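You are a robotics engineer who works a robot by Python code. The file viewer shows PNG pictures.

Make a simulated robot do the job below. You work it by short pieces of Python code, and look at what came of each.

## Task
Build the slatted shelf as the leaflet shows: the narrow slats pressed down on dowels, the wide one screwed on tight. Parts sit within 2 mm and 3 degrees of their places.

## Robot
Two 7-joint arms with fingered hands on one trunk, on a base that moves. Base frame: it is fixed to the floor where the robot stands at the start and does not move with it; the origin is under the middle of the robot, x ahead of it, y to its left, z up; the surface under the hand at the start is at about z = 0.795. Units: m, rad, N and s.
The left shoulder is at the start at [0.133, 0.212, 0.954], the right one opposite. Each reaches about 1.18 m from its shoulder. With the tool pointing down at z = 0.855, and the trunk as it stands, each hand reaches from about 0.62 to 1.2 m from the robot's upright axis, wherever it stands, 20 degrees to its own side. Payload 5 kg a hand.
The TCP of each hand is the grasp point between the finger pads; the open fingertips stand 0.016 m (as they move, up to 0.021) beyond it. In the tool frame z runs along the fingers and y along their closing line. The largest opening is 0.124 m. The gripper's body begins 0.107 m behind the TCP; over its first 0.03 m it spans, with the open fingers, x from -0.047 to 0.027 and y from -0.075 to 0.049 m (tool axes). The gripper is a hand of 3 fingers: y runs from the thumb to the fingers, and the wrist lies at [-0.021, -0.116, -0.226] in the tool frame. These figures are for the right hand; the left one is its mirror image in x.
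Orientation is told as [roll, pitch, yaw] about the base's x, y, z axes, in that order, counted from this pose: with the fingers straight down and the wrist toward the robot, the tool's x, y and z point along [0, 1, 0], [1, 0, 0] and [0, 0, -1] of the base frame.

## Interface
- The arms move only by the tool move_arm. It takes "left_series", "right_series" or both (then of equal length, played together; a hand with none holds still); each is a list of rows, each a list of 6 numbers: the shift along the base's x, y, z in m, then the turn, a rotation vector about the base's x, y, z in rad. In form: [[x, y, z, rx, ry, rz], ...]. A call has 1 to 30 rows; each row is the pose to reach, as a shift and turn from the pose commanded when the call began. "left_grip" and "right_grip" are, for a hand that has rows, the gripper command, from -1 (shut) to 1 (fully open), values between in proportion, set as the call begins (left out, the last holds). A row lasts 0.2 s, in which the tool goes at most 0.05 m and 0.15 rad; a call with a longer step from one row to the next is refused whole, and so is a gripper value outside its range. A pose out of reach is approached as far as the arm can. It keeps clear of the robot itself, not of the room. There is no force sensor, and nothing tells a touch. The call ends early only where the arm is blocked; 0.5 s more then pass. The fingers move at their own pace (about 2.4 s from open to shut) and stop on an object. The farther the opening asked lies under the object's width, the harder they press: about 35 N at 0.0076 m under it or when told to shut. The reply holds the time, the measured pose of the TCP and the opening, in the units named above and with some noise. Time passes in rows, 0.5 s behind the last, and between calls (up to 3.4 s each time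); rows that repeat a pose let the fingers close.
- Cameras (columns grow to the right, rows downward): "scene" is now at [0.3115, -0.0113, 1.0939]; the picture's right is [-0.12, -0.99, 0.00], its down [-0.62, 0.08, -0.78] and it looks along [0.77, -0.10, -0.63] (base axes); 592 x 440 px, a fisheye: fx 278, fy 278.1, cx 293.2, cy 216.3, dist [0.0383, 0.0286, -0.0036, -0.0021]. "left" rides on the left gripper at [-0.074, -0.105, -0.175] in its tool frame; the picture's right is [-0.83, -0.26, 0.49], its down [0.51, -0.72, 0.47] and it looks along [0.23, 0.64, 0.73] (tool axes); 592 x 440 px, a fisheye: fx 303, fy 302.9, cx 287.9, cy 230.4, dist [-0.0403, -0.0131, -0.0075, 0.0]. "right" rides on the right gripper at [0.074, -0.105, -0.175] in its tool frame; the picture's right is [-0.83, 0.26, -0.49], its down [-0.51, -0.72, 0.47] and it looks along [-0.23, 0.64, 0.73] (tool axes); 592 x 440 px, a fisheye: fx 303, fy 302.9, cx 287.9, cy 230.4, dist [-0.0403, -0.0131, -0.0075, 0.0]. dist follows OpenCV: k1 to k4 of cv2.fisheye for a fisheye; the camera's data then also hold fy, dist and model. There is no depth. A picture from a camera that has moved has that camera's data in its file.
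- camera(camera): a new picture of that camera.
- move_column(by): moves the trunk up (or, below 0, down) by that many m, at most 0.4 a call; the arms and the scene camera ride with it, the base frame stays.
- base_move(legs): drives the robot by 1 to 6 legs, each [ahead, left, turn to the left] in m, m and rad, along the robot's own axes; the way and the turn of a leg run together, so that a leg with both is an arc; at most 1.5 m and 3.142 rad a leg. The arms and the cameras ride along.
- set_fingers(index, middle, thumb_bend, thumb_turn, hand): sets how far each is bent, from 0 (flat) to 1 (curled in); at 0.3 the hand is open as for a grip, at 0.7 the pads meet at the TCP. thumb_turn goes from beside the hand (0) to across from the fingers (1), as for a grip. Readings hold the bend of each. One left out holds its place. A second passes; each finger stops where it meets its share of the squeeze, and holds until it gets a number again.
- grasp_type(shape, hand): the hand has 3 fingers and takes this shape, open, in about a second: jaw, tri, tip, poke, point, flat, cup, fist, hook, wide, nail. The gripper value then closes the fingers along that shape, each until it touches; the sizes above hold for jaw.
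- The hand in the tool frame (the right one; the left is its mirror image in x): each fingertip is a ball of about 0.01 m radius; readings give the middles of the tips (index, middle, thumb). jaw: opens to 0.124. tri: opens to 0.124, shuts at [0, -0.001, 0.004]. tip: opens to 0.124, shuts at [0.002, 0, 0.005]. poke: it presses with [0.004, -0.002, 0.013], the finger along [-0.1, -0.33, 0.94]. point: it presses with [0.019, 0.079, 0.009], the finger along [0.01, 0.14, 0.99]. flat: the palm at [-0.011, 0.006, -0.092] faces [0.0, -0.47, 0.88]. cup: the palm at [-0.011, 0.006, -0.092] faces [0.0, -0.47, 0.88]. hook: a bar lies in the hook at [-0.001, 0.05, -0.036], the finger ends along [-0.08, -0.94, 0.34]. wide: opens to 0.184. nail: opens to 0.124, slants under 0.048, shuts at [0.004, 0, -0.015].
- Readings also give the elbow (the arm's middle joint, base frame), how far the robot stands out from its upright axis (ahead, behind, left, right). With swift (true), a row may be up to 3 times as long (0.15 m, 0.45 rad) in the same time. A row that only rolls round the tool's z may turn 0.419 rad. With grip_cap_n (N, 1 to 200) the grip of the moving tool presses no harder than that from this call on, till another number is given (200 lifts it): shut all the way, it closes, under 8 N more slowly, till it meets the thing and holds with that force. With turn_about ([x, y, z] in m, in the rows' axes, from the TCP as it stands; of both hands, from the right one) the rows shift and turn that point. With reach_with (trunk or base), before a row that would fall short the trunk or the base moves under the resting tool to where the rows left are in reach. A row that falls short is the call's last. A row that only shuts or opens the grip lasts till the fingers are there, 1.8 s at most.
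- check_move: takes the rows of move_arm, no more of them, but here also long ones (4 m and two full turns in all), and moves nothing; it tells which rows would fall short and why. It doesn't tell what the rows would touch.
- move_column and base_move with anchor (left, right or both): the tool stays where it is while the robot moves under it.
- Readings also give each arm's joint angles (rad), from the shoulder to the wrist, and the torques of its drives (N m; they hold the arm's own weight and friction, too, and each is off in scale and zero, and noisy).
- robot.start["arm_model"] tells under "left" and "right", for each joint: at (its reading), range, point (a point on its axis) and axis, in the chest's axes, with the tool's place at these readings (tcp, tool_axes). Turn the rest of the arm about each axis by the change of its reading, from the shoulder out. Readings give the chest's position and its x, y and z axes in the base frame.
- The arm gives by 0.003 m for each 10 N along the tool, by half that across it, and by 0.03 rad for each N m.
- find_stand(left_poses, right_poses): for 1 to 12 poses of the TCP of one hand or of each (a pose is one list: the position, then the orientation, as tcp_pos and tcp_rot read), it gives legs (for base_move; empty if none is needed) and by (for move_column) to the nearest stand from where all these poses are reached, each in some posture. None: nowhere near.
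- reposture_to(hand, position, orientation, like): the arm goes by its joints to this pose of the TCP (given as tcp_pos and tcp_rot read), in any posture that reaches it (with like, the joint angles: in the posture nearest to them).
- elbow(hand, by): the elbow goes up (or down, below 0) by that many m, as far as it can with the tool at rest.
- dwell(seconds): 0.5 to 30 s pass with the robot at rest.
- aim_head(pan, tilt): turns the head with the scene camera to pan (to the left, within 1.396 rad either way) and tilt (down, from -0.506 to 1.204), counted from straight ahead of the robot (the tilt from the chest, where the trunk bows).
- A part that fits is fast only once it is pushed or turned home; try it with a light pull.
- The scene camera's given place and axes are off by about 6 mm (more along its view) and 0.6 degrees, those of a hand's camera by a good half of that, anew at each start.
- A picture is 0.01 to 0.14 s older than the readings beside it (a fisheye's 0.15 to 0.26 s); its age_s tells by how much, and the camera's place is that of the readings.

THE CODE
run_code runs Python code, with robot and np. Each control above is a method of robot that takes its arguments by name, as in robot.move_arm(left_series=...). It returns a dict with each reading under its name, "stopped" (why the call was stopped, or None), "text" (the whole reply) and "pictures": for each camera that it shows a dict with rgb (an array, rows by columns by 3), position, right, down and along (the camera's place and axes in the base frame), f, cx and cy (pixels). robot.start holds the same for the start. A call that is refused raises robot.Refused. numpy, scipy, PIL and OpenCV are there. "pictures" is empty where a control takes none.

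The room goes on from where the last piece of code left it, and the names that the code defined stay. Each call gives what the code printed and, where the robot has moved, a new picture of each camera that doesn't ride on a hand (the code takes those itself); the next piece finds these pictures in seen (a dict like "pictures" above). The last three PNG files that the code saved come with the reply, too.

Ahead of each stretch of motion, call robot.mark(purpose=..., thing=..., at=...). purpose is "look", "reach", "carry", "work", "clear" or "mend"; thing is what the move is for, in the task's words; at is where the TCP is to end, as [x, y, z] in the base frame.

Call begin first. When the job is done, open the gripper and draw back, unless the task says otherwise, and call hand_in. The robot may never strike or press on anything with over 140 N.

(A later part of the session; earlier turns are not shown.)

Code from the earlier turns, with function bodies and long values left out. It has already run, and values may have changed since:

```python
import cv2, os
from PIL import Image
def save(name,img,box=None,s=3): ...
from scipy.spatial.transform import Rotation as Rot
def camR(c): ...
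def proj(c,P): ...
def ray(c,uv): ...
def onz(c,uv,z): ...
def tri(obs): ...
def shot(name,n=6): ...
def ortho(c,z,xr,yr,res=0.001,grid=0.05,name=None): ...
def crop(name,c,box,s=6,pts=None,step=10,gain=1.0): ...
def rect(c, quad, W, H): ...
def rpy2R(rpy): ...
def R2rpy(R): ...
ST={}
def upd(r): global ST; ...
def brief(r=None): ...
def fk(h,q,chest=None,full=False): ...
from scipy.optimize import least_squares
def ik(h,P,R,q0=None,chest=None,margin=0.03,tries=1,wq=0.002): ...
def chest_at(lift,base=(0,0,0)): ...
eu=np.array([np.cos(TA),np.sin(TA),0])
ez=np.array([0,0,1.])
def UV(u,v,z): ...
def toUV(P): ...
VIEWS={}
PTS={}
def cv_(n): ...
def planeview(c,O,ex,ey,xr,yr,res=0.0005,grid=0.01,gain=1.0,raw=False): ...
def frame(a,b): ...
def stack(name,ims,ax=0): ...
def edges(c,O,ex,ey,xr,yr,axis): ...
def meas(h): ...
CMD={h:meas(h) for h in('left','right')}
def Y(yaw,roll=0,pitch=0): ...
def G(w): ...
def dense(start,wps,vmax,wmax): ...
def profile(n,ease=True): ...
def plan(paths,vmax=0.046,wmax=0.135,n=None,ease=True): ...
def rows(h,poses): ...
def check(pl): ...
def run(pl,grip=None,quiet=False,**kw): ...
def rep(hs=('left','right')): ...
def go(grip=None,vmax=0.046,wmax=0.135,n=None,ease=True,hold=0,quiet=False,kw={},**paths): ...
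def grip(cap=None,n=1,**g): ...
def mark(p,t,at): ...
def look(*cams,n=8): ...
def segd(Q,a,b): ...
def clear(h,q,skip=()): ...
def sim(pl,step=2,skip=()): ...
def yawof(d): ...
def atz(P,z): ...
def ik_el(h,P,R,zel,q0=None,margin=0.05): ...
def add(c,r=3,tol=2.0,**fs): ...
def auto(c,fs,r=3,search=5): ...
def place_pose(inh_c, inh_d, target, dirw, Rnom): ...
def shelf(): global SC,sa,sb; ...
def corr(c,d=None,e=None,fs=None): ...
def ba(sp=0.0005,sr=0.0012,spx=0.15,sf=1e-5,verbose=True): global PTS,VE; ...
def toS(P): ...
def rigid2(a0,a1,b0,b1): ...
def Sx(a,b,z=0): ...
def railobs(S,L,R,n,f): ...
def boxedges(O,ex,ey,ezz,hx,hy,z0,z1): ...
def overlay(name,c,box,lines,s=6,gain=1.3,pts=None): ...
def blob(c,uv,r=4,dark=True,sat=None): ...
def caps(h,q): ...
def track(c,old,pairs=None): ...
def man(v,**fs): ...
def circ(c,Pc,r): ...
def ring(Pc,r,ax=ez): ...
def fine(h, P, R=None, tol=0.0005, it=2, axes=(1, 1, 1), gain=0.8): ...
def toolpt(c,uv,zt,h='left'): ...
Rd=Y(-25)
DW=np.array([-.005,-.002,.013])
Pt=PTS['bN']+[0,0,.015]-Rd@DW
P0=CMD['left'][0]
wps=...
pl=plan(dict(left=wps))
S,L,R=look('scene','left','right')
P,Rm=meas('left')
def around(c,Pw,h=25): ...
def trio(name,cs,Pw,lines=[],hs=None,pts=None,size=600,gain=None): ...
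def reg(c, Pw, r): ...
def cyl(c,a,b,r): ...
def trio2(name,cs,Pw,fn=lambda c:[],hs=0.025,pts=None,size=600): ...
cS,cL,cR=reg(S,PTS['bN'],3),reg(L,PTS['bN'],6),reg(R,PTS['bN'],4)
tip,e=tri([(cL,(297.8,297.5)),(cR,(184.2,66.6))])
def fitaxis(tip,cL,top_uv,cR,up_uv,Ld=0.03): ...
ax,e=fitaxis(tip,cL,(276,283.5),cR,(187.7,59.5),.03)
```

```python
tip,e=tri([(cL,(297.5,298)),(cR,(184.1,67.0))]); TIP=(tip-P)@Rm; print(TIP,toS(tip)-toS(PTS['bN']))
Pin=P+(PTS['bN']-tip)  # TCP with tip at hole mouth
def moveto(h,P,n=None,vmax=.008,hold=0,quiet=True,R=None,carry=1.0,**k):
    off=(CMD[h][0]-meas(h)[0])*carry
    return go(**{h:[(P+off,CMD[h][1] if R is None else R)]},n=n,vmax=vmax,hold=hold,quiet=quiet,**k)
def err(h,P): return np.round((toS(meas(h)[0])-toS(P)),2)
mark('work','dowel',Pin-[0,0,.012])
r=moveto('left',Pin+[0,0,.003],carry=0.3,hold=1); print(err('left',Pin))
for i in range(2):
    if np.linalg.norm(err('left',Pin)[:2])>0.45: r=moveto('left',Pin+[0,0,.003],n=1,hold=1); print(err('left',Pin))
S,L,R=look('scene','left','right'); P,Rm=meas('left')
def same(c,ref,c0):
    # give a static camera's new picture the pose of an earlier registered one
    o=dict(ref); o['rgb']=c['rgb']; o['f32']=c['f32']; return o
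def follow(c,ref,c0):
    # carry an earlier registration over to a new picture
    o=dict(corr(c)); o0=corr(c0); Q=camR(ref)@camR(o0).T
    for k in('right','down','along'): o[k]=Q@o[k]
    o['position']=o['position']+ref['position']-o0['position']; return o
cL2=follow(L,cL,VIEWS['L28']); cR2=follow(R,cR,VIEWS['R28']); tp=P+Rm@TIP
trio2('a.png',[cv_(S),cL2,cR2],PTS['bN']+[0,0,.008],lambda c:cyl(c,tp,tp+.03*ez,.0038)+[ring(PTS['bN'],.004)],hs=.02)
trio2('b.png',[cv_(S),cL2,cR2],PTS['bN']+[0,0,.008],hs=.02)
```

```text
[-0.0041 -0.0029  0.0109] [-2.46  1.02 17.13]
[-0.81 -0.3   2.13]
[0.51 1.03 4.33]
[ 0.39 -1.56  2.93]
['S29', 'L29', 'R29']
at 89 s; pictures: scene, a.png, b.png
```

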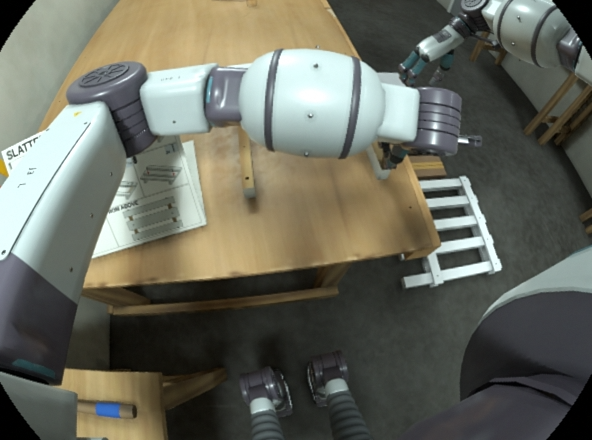

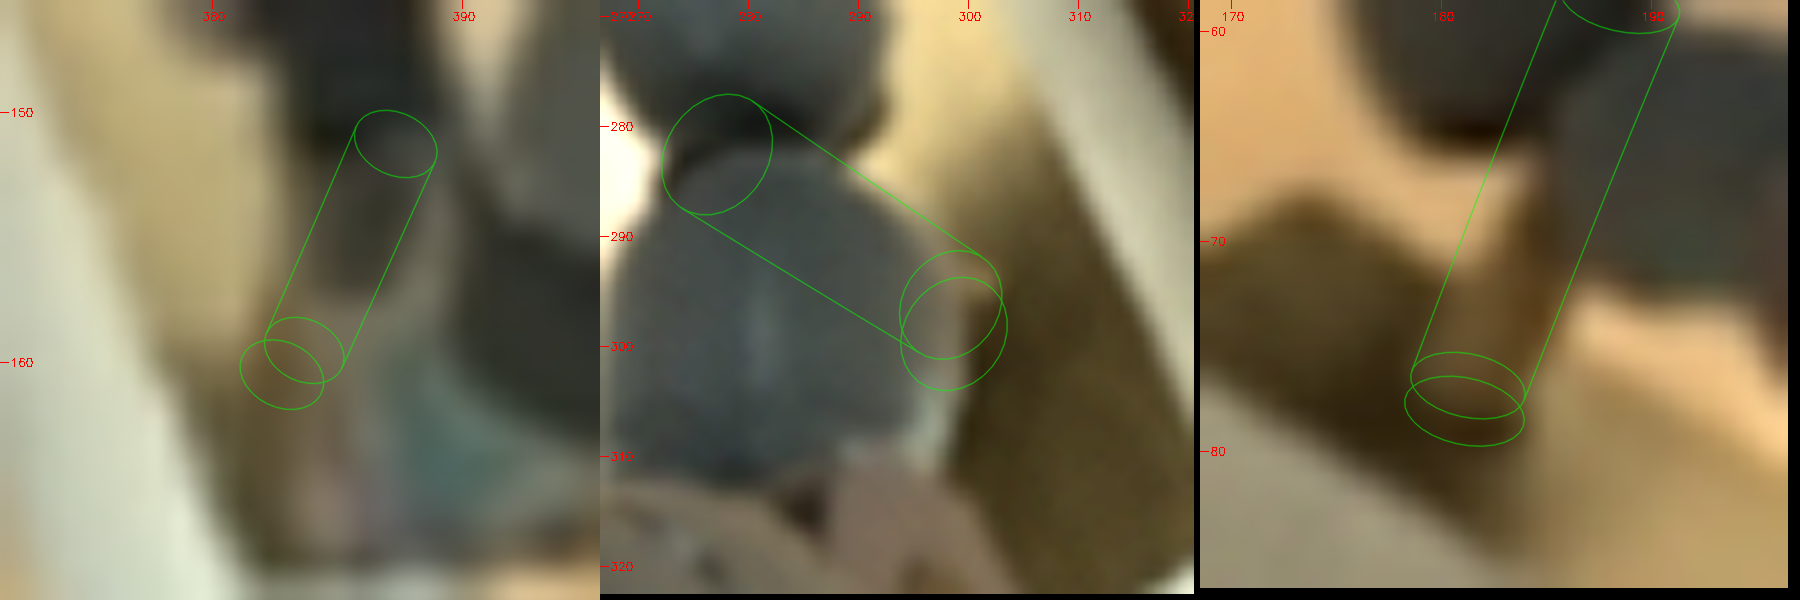

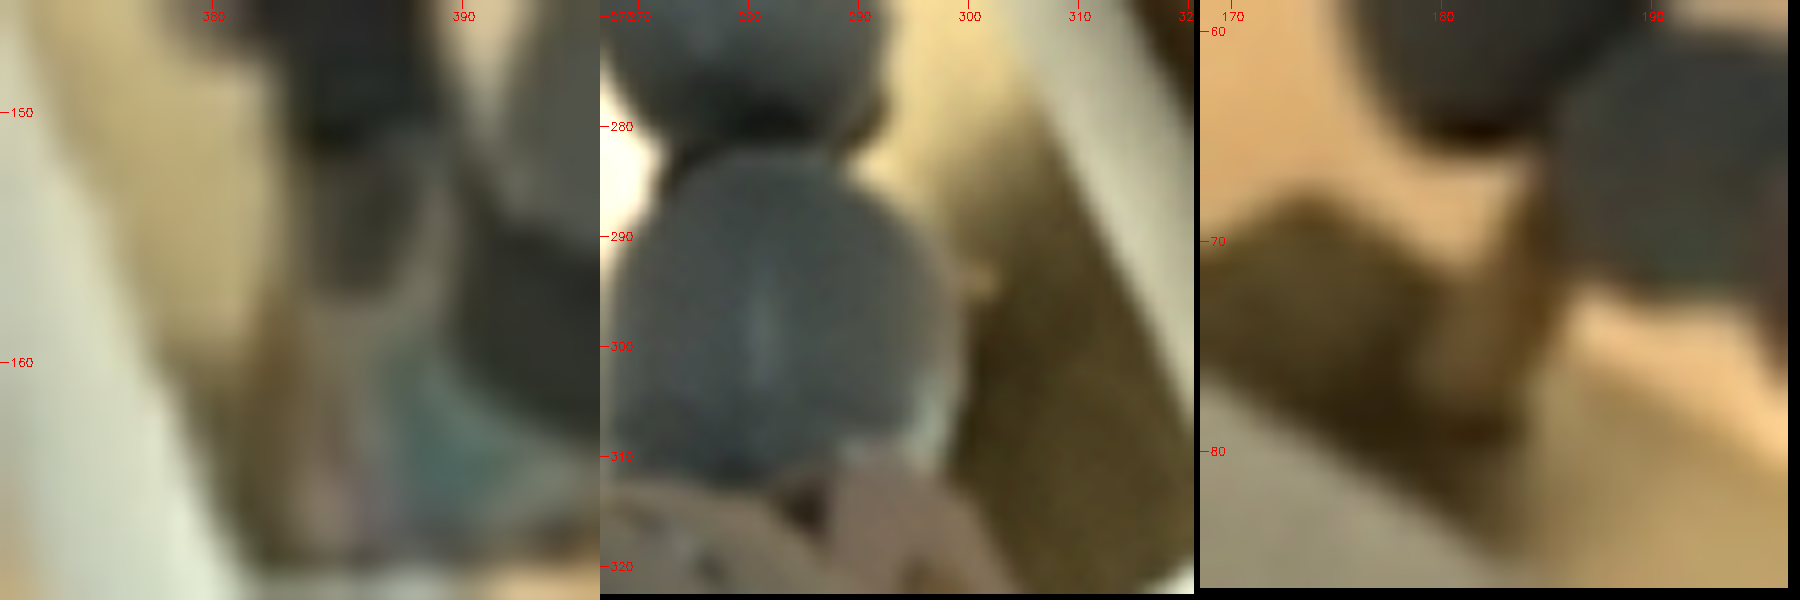

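```python
def cmderr(h,P): return np.round((toS(CMD[h][0])-toS(P)),2)
print(cmderr('left',Pin))
e=(Pin-meas('left')[0])*[1,1,0]
r=go(left=[(atz(CMD['left'][0]+0.5*e,Pin[2]+.0015),CMD['left'][1])],n=1,quiet=True); print(err('left',Pin),cmderr('left',Pin),ST['left_elbow'])
if np.linalg.norm(err('left',Pin)[:2])<0.9:
    r=go(left=[(atz(CMD['left'][0],Pin[2]-.005),CMD['left'][1])],n=4,hold=1); print(err('left',Pin),ST['left_fingertips'])
S,L,R=look('scene','left','right'); P,Rm=meas('left')
cL2=follow(L,cL,VIEWS['L28']); cR2=follow(R,cR,VIEWS['R28']); tp=P+Rm@TIP
trio2('a.png',[cv_(S),cL2,cR2],PTS['bN']+[0,0,.008],lambda c:cyl(c,tp,tp+.03*ez,.0038)+[ring(PTS['bN'],.004)]+boxedges((PTS['bN']+PTS['bF'])/2,sa,sb,ez,.115,.0125,-.04,0),hs=.03)
trio2('b.png',[cv_(S),cL2,cR2],PTS['bN']+[0,0,.008],hs=.02)
```

```text
[ 0.8  -0.76  2.53]
[0.06 0.23 2.03] [0.6  0.02 1.5 ] [0.7458, -0.0662, 1.0779]
left t 90.4 uv [ 0.7652 -0.2471  0.842 ] rpy [  0.    0.  -25.1] err mm [0.7 1.2 1.4] mrad [ 0.   0.  -1.7] w 0.0 
   q [ 1.777 -0.031 -1.621  1.874  0.616 -1.71   1.665] elbow uv [0.709  0.2187 1.0514] tq [49.72 -9.06 25.15  5.68 -1.41 -0.04  0.38]
[ 1.3   1.21 -3.57] [[-0.0054, 0.009, -0.0141], [0.0123, -0.0033, -0.0707], [-0.0045, -0.0129, -0.0161]]
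['S30', 'L30', 'R30']
at 90 s; pictures: scene, a.png, b.png
```

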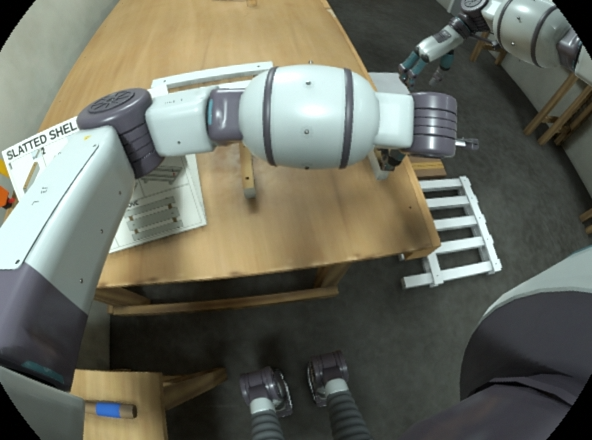

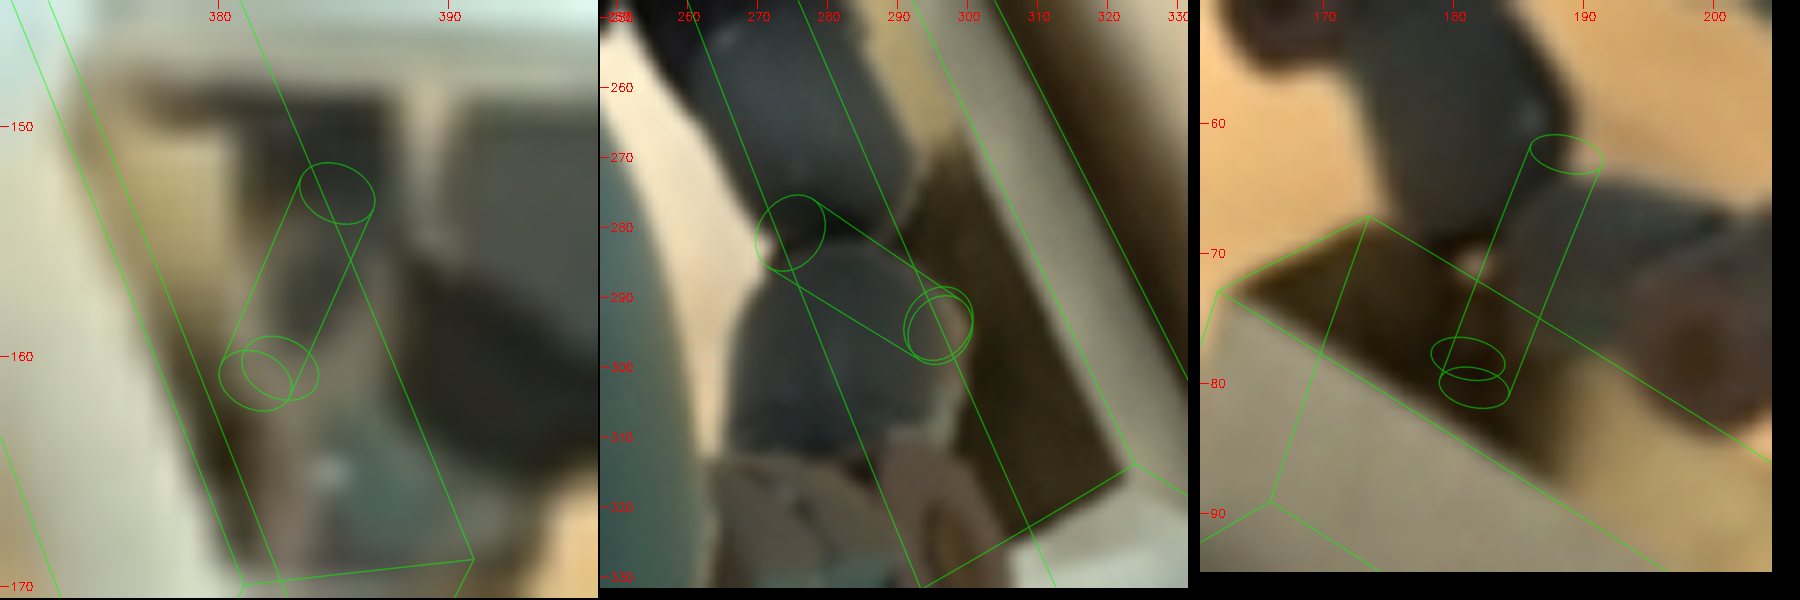

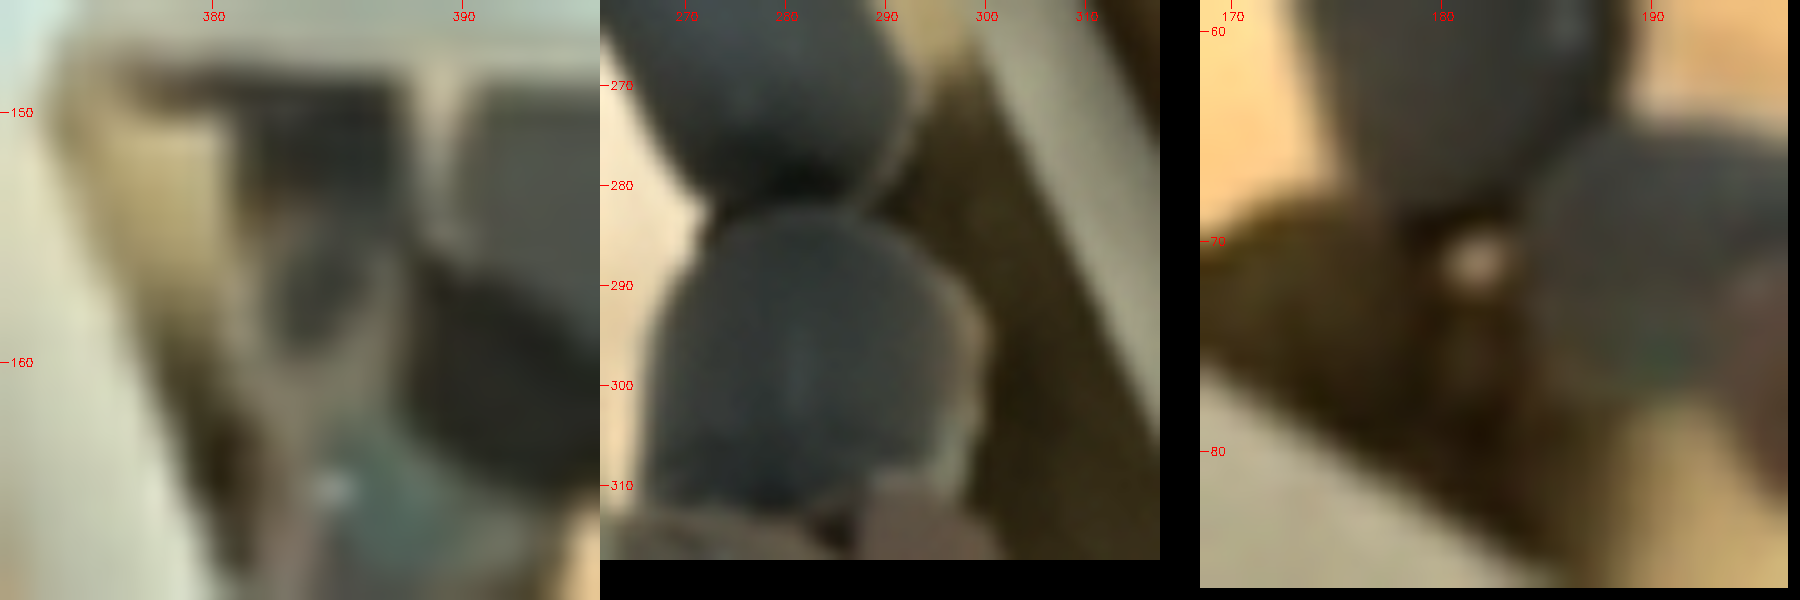

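```python
def enh(c,box,s=16,lines=[],lo=1,hi=90,gam=0.7):
    f=c['f32'][box[1]:box[3],box[0]:box[2]]; a,b=np.percentile(f,lo),np.percentile(f,hi)
    o=dict(c); o['rgb']=(np.clip((c['f32']-a)/(b-a),0,1)**gam*255).astype(np.uint8)
    return overlay(None,o,box,lines,s=s,gain=1)
R=look('right',n=20); cR2=follow(R,cR,VIEWS['R28'])
stack('a.png',[enh(VIEWS['R29'],(168,56,202,90),lo=0,hi=55),enh(cR2,(168,56,202,90),lo=0,hi=55),enh(cR2,(168,56,202,90),lines=[ring(PTS['bN'],.004)],lo=0,hi=55)],1)
stack('b.png',[enh(VIEWS['L29'],(262,268,312,318),s=12,hi=70),enh(L,(262,268,312,318),s=12,hi=70)],1)
print(clear('left',ST['left_joint angles']))
```

```text
['R31']
(np.float64(0.07049115174207451), 'elb', 'leaflet')
at 90 s; pictures: a.png, b.png
```

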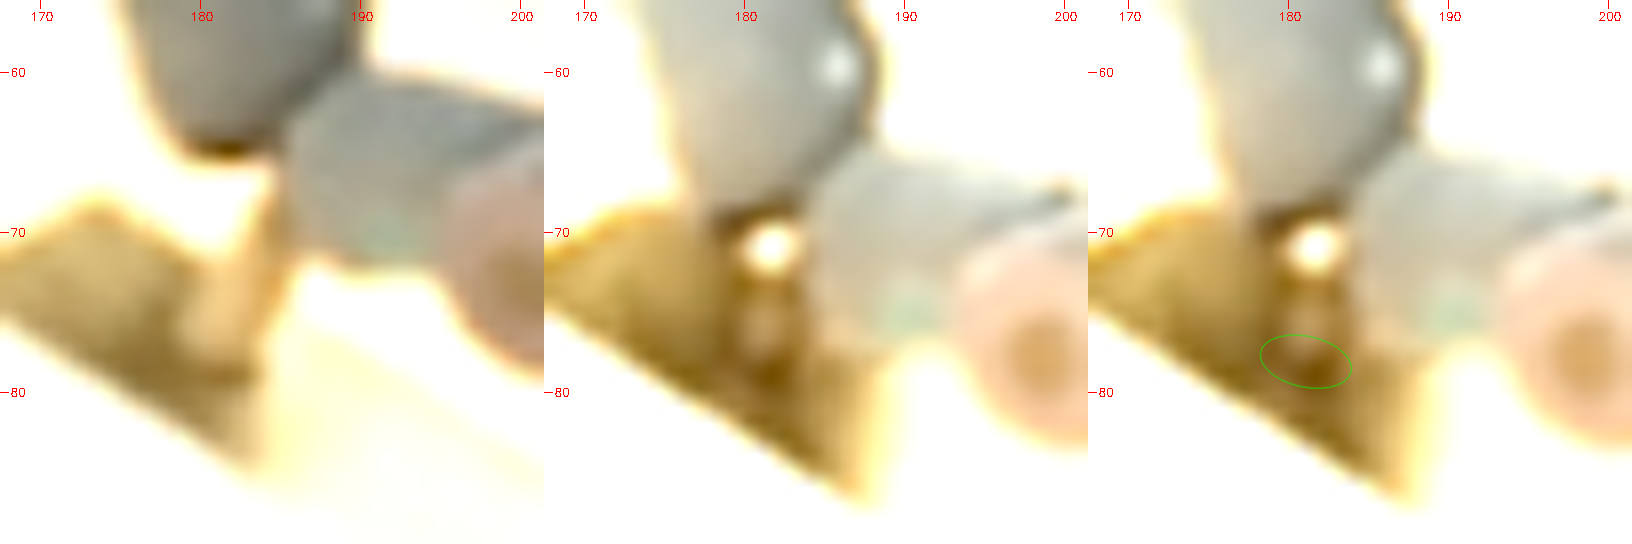

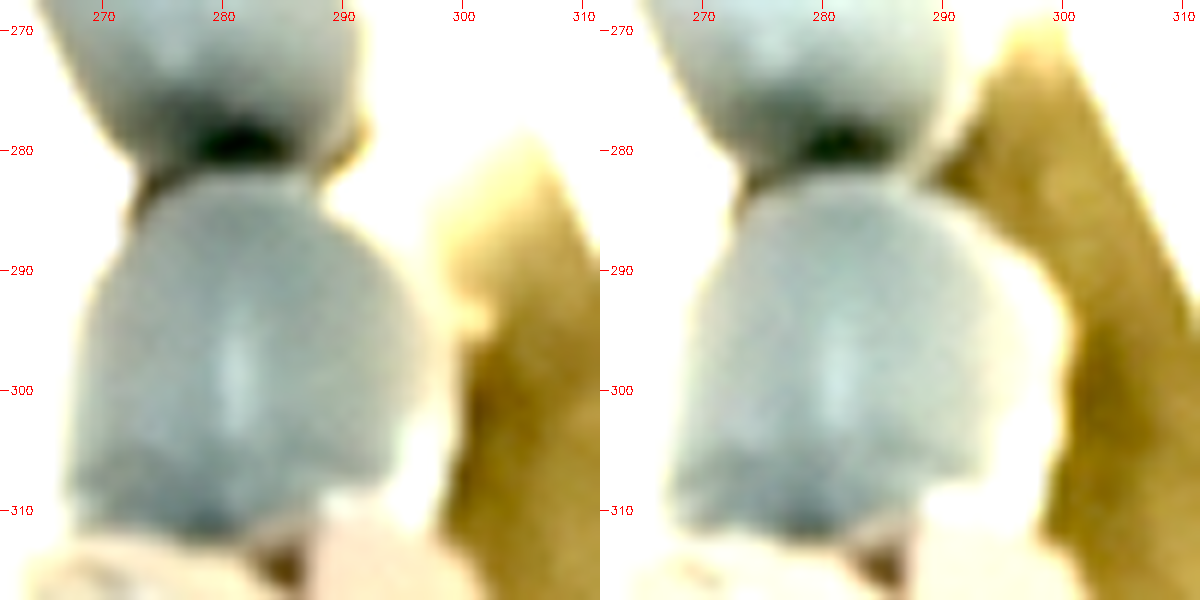

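```python
r=go(left=[(atz(CMD['left'][0]-.0006*sa-.0005*sb,Pin[2]-.012),CMD['left'][1])],n=3,ease=False); print(err('left',Pin),ST['left_fingertips'])
S,L,R=look('scene','left','right'); P,Rm=meas('left')
cL2=follow(L,cL,VIEWS['L28']); cR2=follow(R,cR,VIEWS['R28']); tp=P+Rm@TIP
trio2('a.png',[cv_(S),cL2,cR2],PTS['bN']+[0,0,.008],lambda c:cyl(c,tp,tp+.03*ez,.0038)+[ring(PTS['bN'],.004)]+boxedges((PTS['bN']+PTS['bF'])/2,sa,sb,ez,.115,.0125,-.04,0),hs=.03)
print(clear('left',ST['left_joint angles']))
```

```text
left t 91.4 uv [ 0.7645 -0.2482  0.8336] rpy [  0.     0.11 -24.92] err mm [0.6 0.7 0. ] mrad [0.1 2.  1.3] w 0.0003 
   q [ 1.77  -0.033 -1.628  1.864  0.606 -1.702  1.665] elbow uv [0.7066 0.2196 1.0488] tq [47.85 -7.45 24.3   5.44 -1.28  0.18  0.37]
[  0.6    0.21 -11.97] [[-0.0072, 0.0078, -0.0138], [0.0121, -0.0024, -0.0698], [-0.0045, -0.0129, -0.0161]]
['S32', 'L32', 'R32']
(np.float64(0.06931384225812501), 'elb', 'leaflet')
at 91 s; pictures: scene, a.png
```

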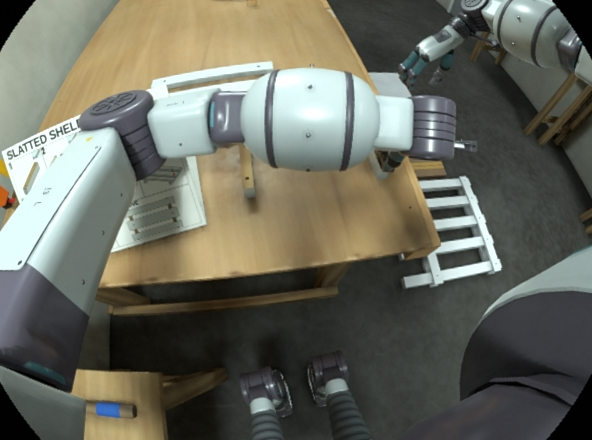

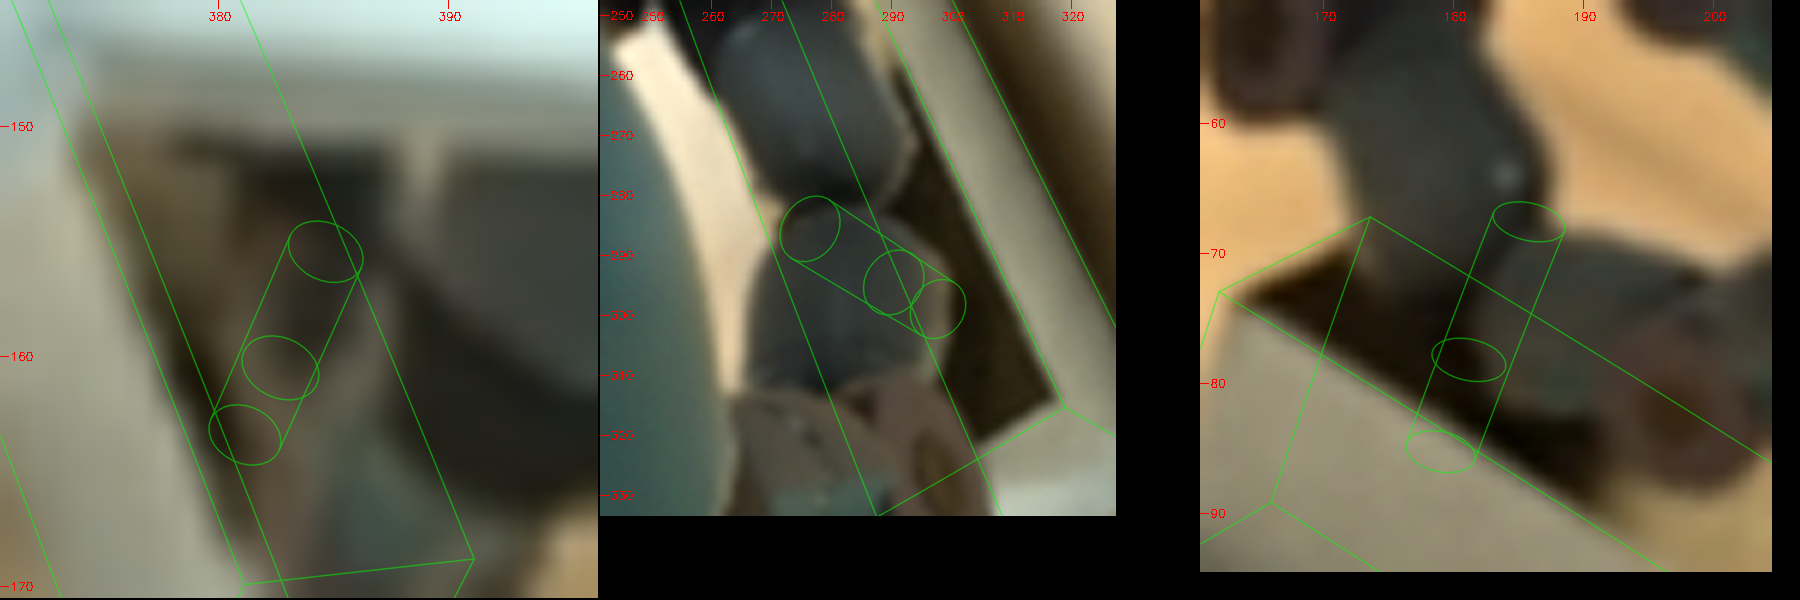

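```python
r=go(left=[(atz(CMD['left'][0]-.0003*sa,Pin[2]-.0165),CMD['left'][1])],n=2,ease=False); print(err('left',Pin),ST['left_fingertips'])
r=grip(left=G(.016)); print(ST['left_fingertips'])
r=go(left=[(atz(CMD['left'][0],Pin[2]+.006),CMD['left'][1])],vmax=.01,hold=1); print(err('left',Pin),ST['left_fingertips'])
S,L,R=look('scene','left','right'); P,Rm=meas('left')
cL2=follow(L,cL,VIEWS['L28']); cR2=follow(R,cR,VIEWS['R28']); b0=PTS['bN']
trio2('a.png',[cv_(S),cL2,cR2],PTS['bN']+[0,0,.012],lambda c:cyl(c,b0,b0+.014*ez,.0038)+boxedges((PTS['bN']+PTS['bF'])/2,sa,sb,ez,.115,.0125,-.04,0),hs=.03)
trio2('b.png',[cv_(S),cL2,cR2],PTS['bN']+[0,0,.012],hs=.03)
```

```text
left t 92.3 uv [ 0.7653 -0.2492  0.8308] rpy [ -0.11   0.   -24.92] err mm [ 1.6 -0.3  1.7] mrad [-2.   0.1  1.3] w 0.0017 
   q [ 1.763 -0.033 -1.634  1.864  0.599 -1.7    1.667] elbow uv [0.7069 0.2162 1.0469] tq [45.96 -8.04 21.83  5.52 -0.36 -0.29  0.23]
[  1.29  -0.81 -14.77] [[-0.0059, 0.0089, -0.0133], [0.0119, -0.0039, -0.0693], [-0.0035, -0.0133, -0.0172]]
left t 93.8 uv [ 0.764  -0.2486  0.8308] rpy [ -0.11  -0.06 -25.1 ] err mm [0.3 0.3 1.7] mrad [-2.1 -0.9 -1.7] w 0.0221 
   q [ 1.763 -0.033 -1.635  1.864  0.597 -1.698  1.667] elbow uv [0.7069 0.2162 1.0469] tq [49.11 -7.18 23.85  5.09 -1.19 -0.15  0.28]
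[[-0.0043, 0.0213, -0.0149], [0.0131, -0.0053, -0.0587], [-0.0032, -0.0207, -0.0165]]
left t 95.0 uv [ 0.763  -0.2495  0.8542] rpy [  0.     0.06 -25.1 ] err mm [-0.6 -0.6  2.6] mrad [ 0.1  1.  -1.7] w 0.0172 
   q [ 1.778 -0.037 -1.6    1.876  0.621 -1.728  1.653] elbow uv [0.7106 0.2143 1.0566] tq [49.61 -8.78 25.44  5.66 -1.4   0.    0.35]
[-0.95 -1.09  8.63] [[-0.0051, 0.0189, -0.0144], [0.0128, -0.005, -0.0566], [-0.0034, -0.0193, -0.0174]]
['S33', 'L33', 'R33']
at 95 s; pictures: scene, a.png, b.png
```

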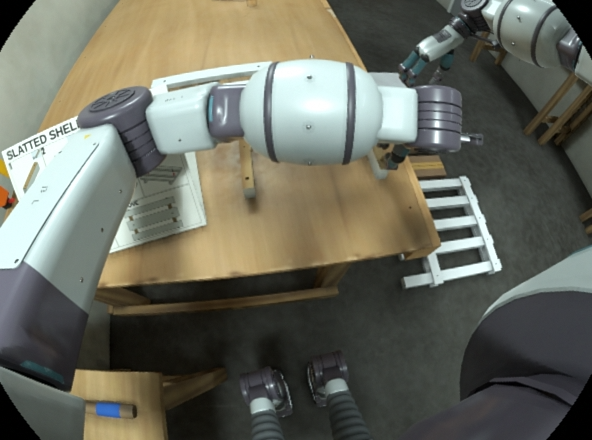

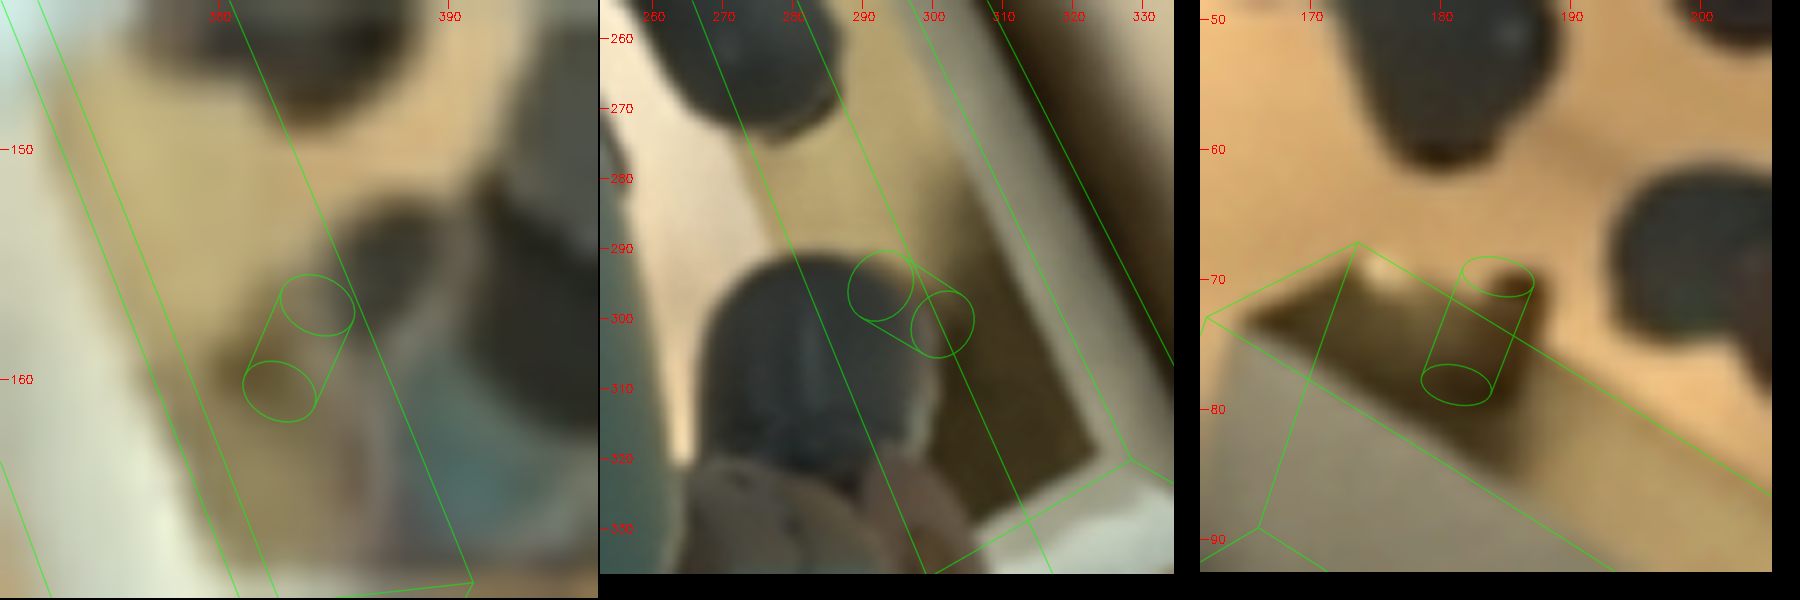

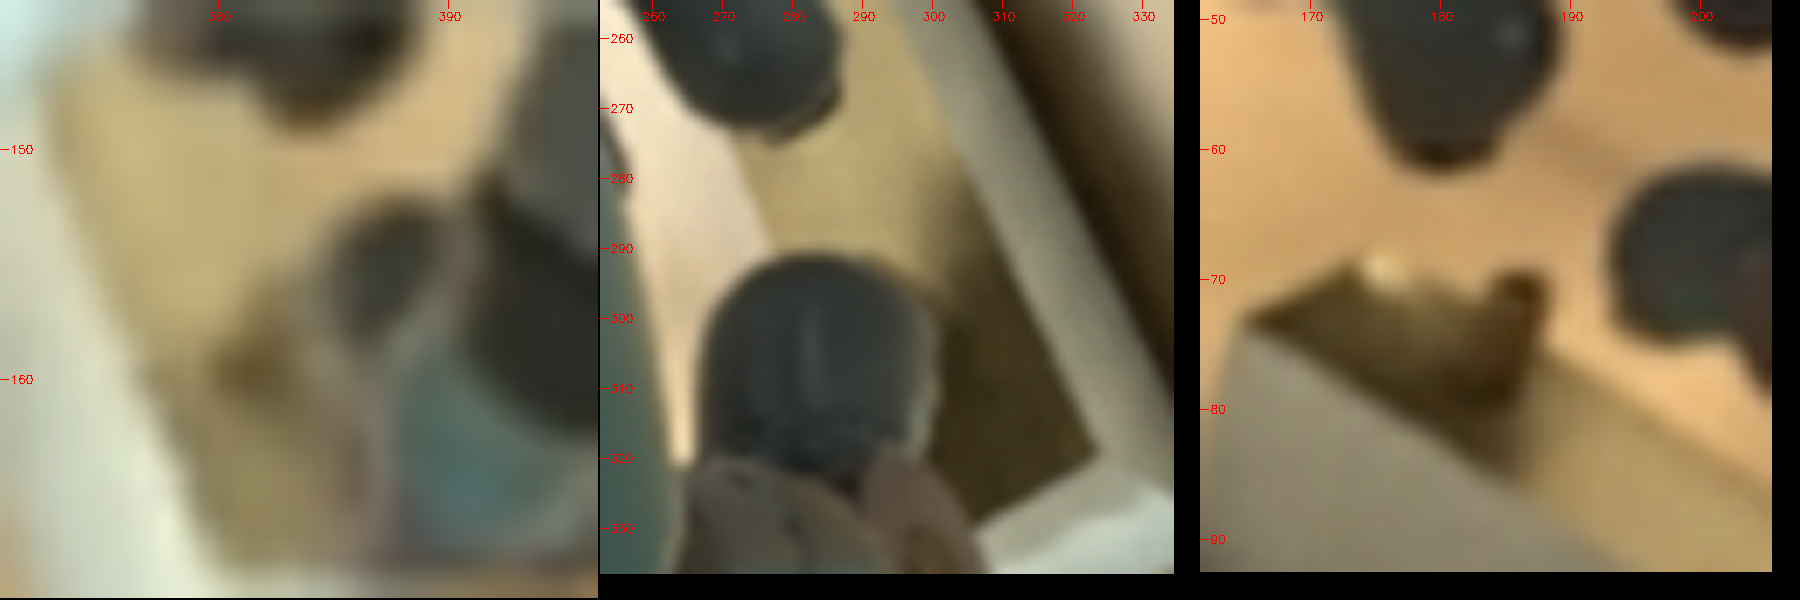

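```python
def force(h,t0):
    P,Rm,pts,ax=fk(h,ST[h+'_joint angles'],full=True); J=np.array([np.cross(ax[i],P-pts[i]) for i in range(7)])
    w=np.array([.5,.5,.5,.7,2,2,2]); return np.round(toUV(np.linalg.lstsq(J*w[:,None],-(np.array(ST[h+'_joint torques'])-t0)*w,rcond=None)[0]),1)
print(blob(R,(294.5,154.5),5)-proj(cR2,PTS['bF']))
Pp=Pin+.0022*sa
r=go(left=[(atz(Pp,.853),CMD['left'][1])],grip=dict(left=-1),n=4,kw=dict(grip_cap_n=20),quiet=True); print(err('left',Pp),ST['left_fingertips'])
t0=np.array(ST['left_joint torques'])
for z in(.843,.839,.835):
    r=go(left=[(atz(Pp,z),CMD['left'][1])],n=2,quiet=True,ease=False); print(z,ST['left_tcp_pos'][2],err('left',Pp),force('left',t0),ST['left_fingertips'])
S,L,R=look('scene','left','right'); P,Rm=meas('left')
cL2=follow(L,cL,VIEWS['L28']); cR2=follow(R,cR,VIEWS['R28']); b0=PTS['bN']+.0022*sa
trio2('a.png',[cv_(S),cL2,cR2],PTS['bN']+[0,0,.012],lambda c:cyl(c,b0,b0+.014*ez,.0038),hs=.03)
```

```text
[1.3561 0.5354]
[ 0.25 -0.5   6.83] [[-0.0083, 0.004, -0.0149], [0.0113, -0.0047, -0.064], [-0.0023, -0.0091, -0.0163]]
0.843 0.8428 [ 0.91 -0.26 -2.77] [ 0.1 -1.  -1.1] [[-0.0068, 0.005, -0.0147], [0.0121, -0.0032, -0.0689], [-0.002, -0.009, -0.0166]]
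0.839 0.8426 [-0.41 -0.42 -2.97] [-1.  -0.4  7.1] [[-0.0072, 0.004, -0.0157], [0.0118, -0.003, -0.0696], [-0.0024, -0.0085, -0.0169]]
0.835 0.8422 [-0.69 -0.84 -3.37] [-0.2 -3.5 15.6] [[-0.0074, 0.0048, -0.0163], [0.0118, -0.0031, -0.0716], [-0.0006, -0.0079, -0.0171]]
['S34', 'L34', 'R34']
at 99 s; pictures: scene, a.png
```

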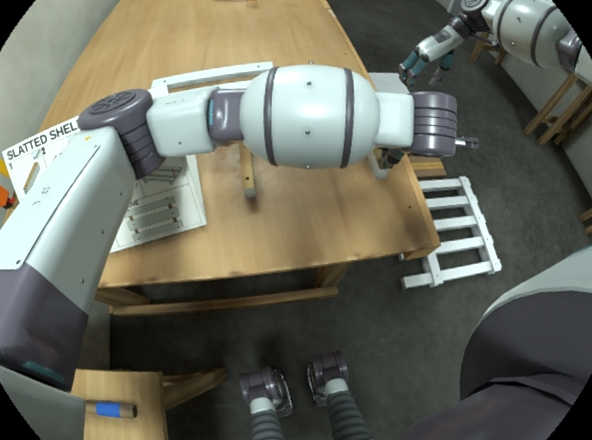

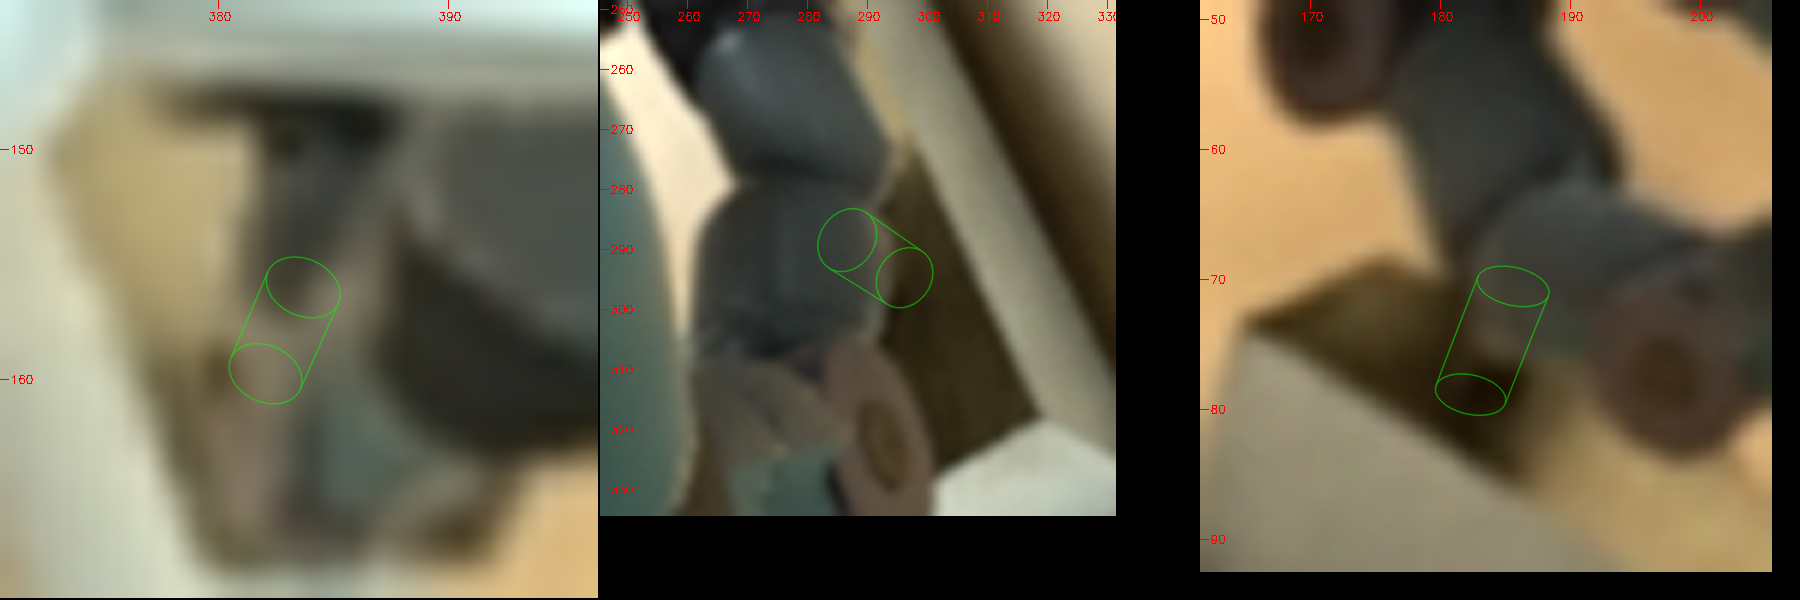

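```python
for z in(.830,.8255):
    r=go(left=[(atz(Pp,z),CMD['left'][1])],n=2,quiet=True,ease=False); print(z,ST['left_tcp_pos'][2],err('left',Pp),force('left',t0),ST['left_fingertips'],ST['left_tcp_rot'],r['stopped'])
    if r['stopped']: break
S,L,R=look('scene','left','right'); P,Rm=meas('left')
cL2=follow(L,cL,VIEWS['L28']); cR2=follow(R,cR,VIEWS['R28'])
trio2('a.png',[cv_(S),cL2,cR2],PTS['bN']+[0,0,.012],lambda c:cyl(c,b0,b0+.014*ez,.0038),hs=.03)
```

```text
0.83 0.8409 [-0.32 -0.39 -4.67] [-1.5 -1.8 27.6] [[-0.0074, 0.0048, -0.0163], [0.0118, -0.0031, -0.0716], [-0.0013, -0.0086, -0.0172]] [-0.005, -0.003, -0.439] None
0.8255 0.8401 [ 0.98 -0.45 -5.47] [-2.7  0.3 41.6] [[-0.0074, 0.0048, -0.0163], [0.0118, -0.0031, -0.0716], [-0.0013, -0.0086, -0.0172]] [-0.007, -0.006, -0.439] None
['S35', 'L35', 'R35']
at 101 s; pictures: scene, a.png
```

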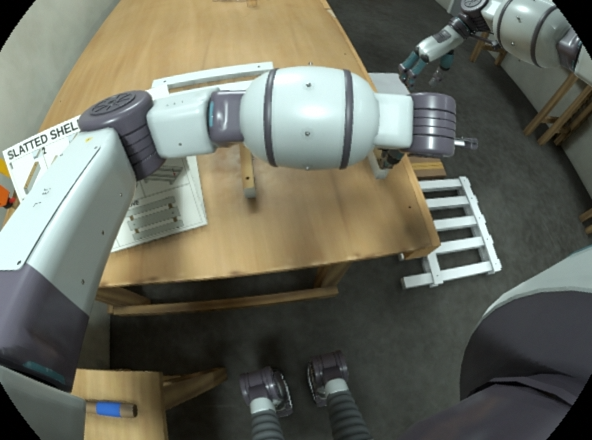

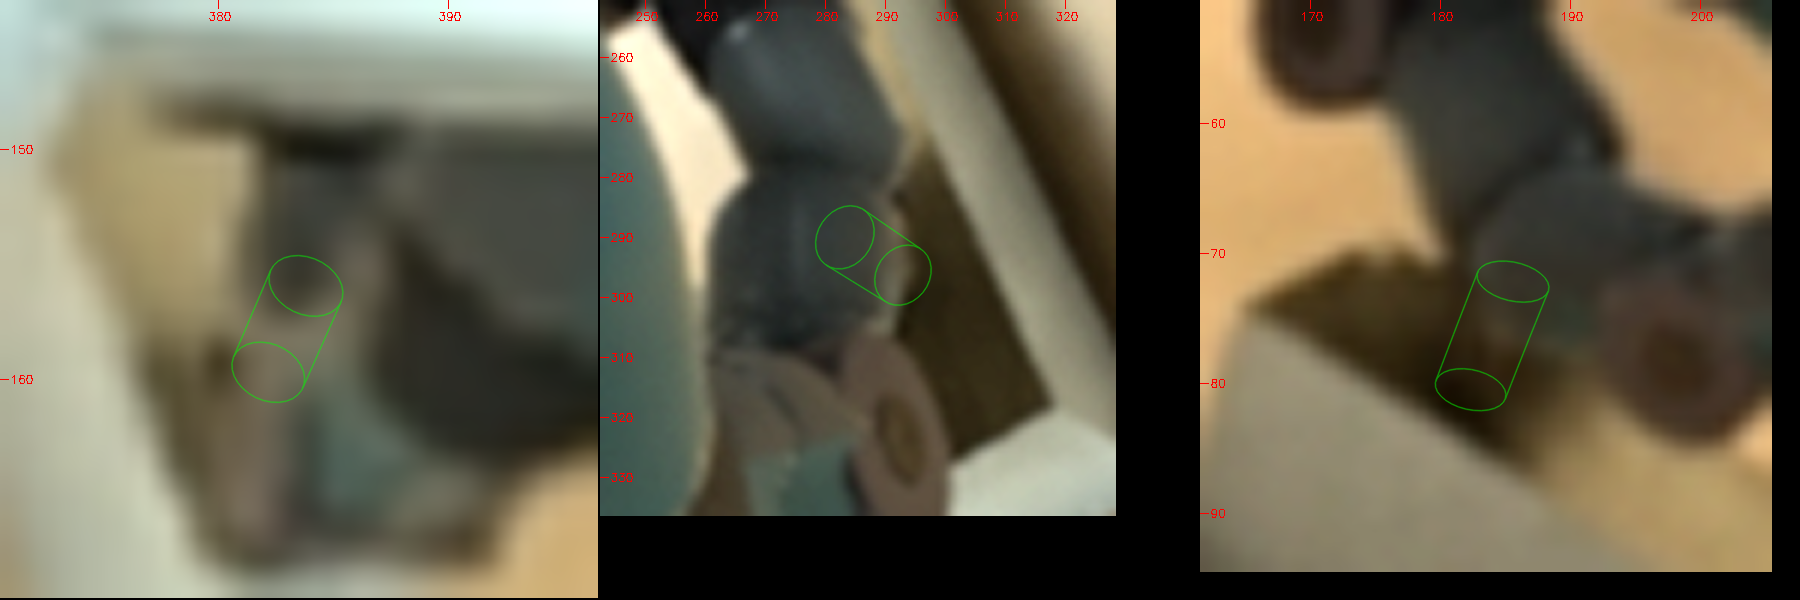

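```python
r=go(left=[(atz(Pp,.820),CMD['left'][1])],n=2,quiet=True,ease=False); print(ST['left_tcp_pos'][2],err('left',Pp),force('left',t0),ST['left_fingertips'],ST['left_tcp_rot'],r['stopped'])
mark('clear','dowel',atz(Pp,.89))
r=go(left=[(atz(Pp,.85),CMD['left'][1]),(atz(Pp,.895)+.01*sb,CMD['left'][1])],vmax=.02,hold=1)
S,L,R=look('scene','left','right'); P,Rm=meas('left')
track(R,'dot0 dot1 n1R'); 
cL2=follow(L,cL,VIEWS['L28']); cR2=follow(R,cR,VIEWS['R28'])
trio2('a.png',[cv_(S),cL2,cR2],PTS['bN']+[0,0,.008],lambda c:cyl(c,b0,b0+.012*ez,.004),hs=.02)
trio2('b.png',[cv_(S),cL2,cR2],PTS['bN']+[0,0,.008],hs=.02)
```

```text
0.838 [-1.55 -1.68 -7.57] [-2.5  1.  51.9] [[-0.0077, 0.0055, -0.0169], [0.0118, -0.0031, -0.0716], [-0.0008, -0.0085, -0.0187]] [-0.01, -0.007, -0.44] None
left t 103.1 uv [ 0.7669 -0.2385  0.8968] rpy [  0.06  -0.06 -25.04] err mm [ 1.1 -0.2  1.8] mrad [ 0.9 -1.1 -0.7] w 0.0 
   q [ 1.826 -0.021 -1.543  1.916  0.681 -1.77   1.637] elbow uv [0.7187 0.2275 1.0775] tq [49.41 -7.49 25.46  4.15 -1.34  0.06  0.35]
['S36', 'L36', 'R36']
R36 dot0 [0.59 0.46] 9; dot1 [0.47 0.63] 23; n1R [0.13 0.61] 18;
at 106 s; pictures: scene, a.png, b.png
```

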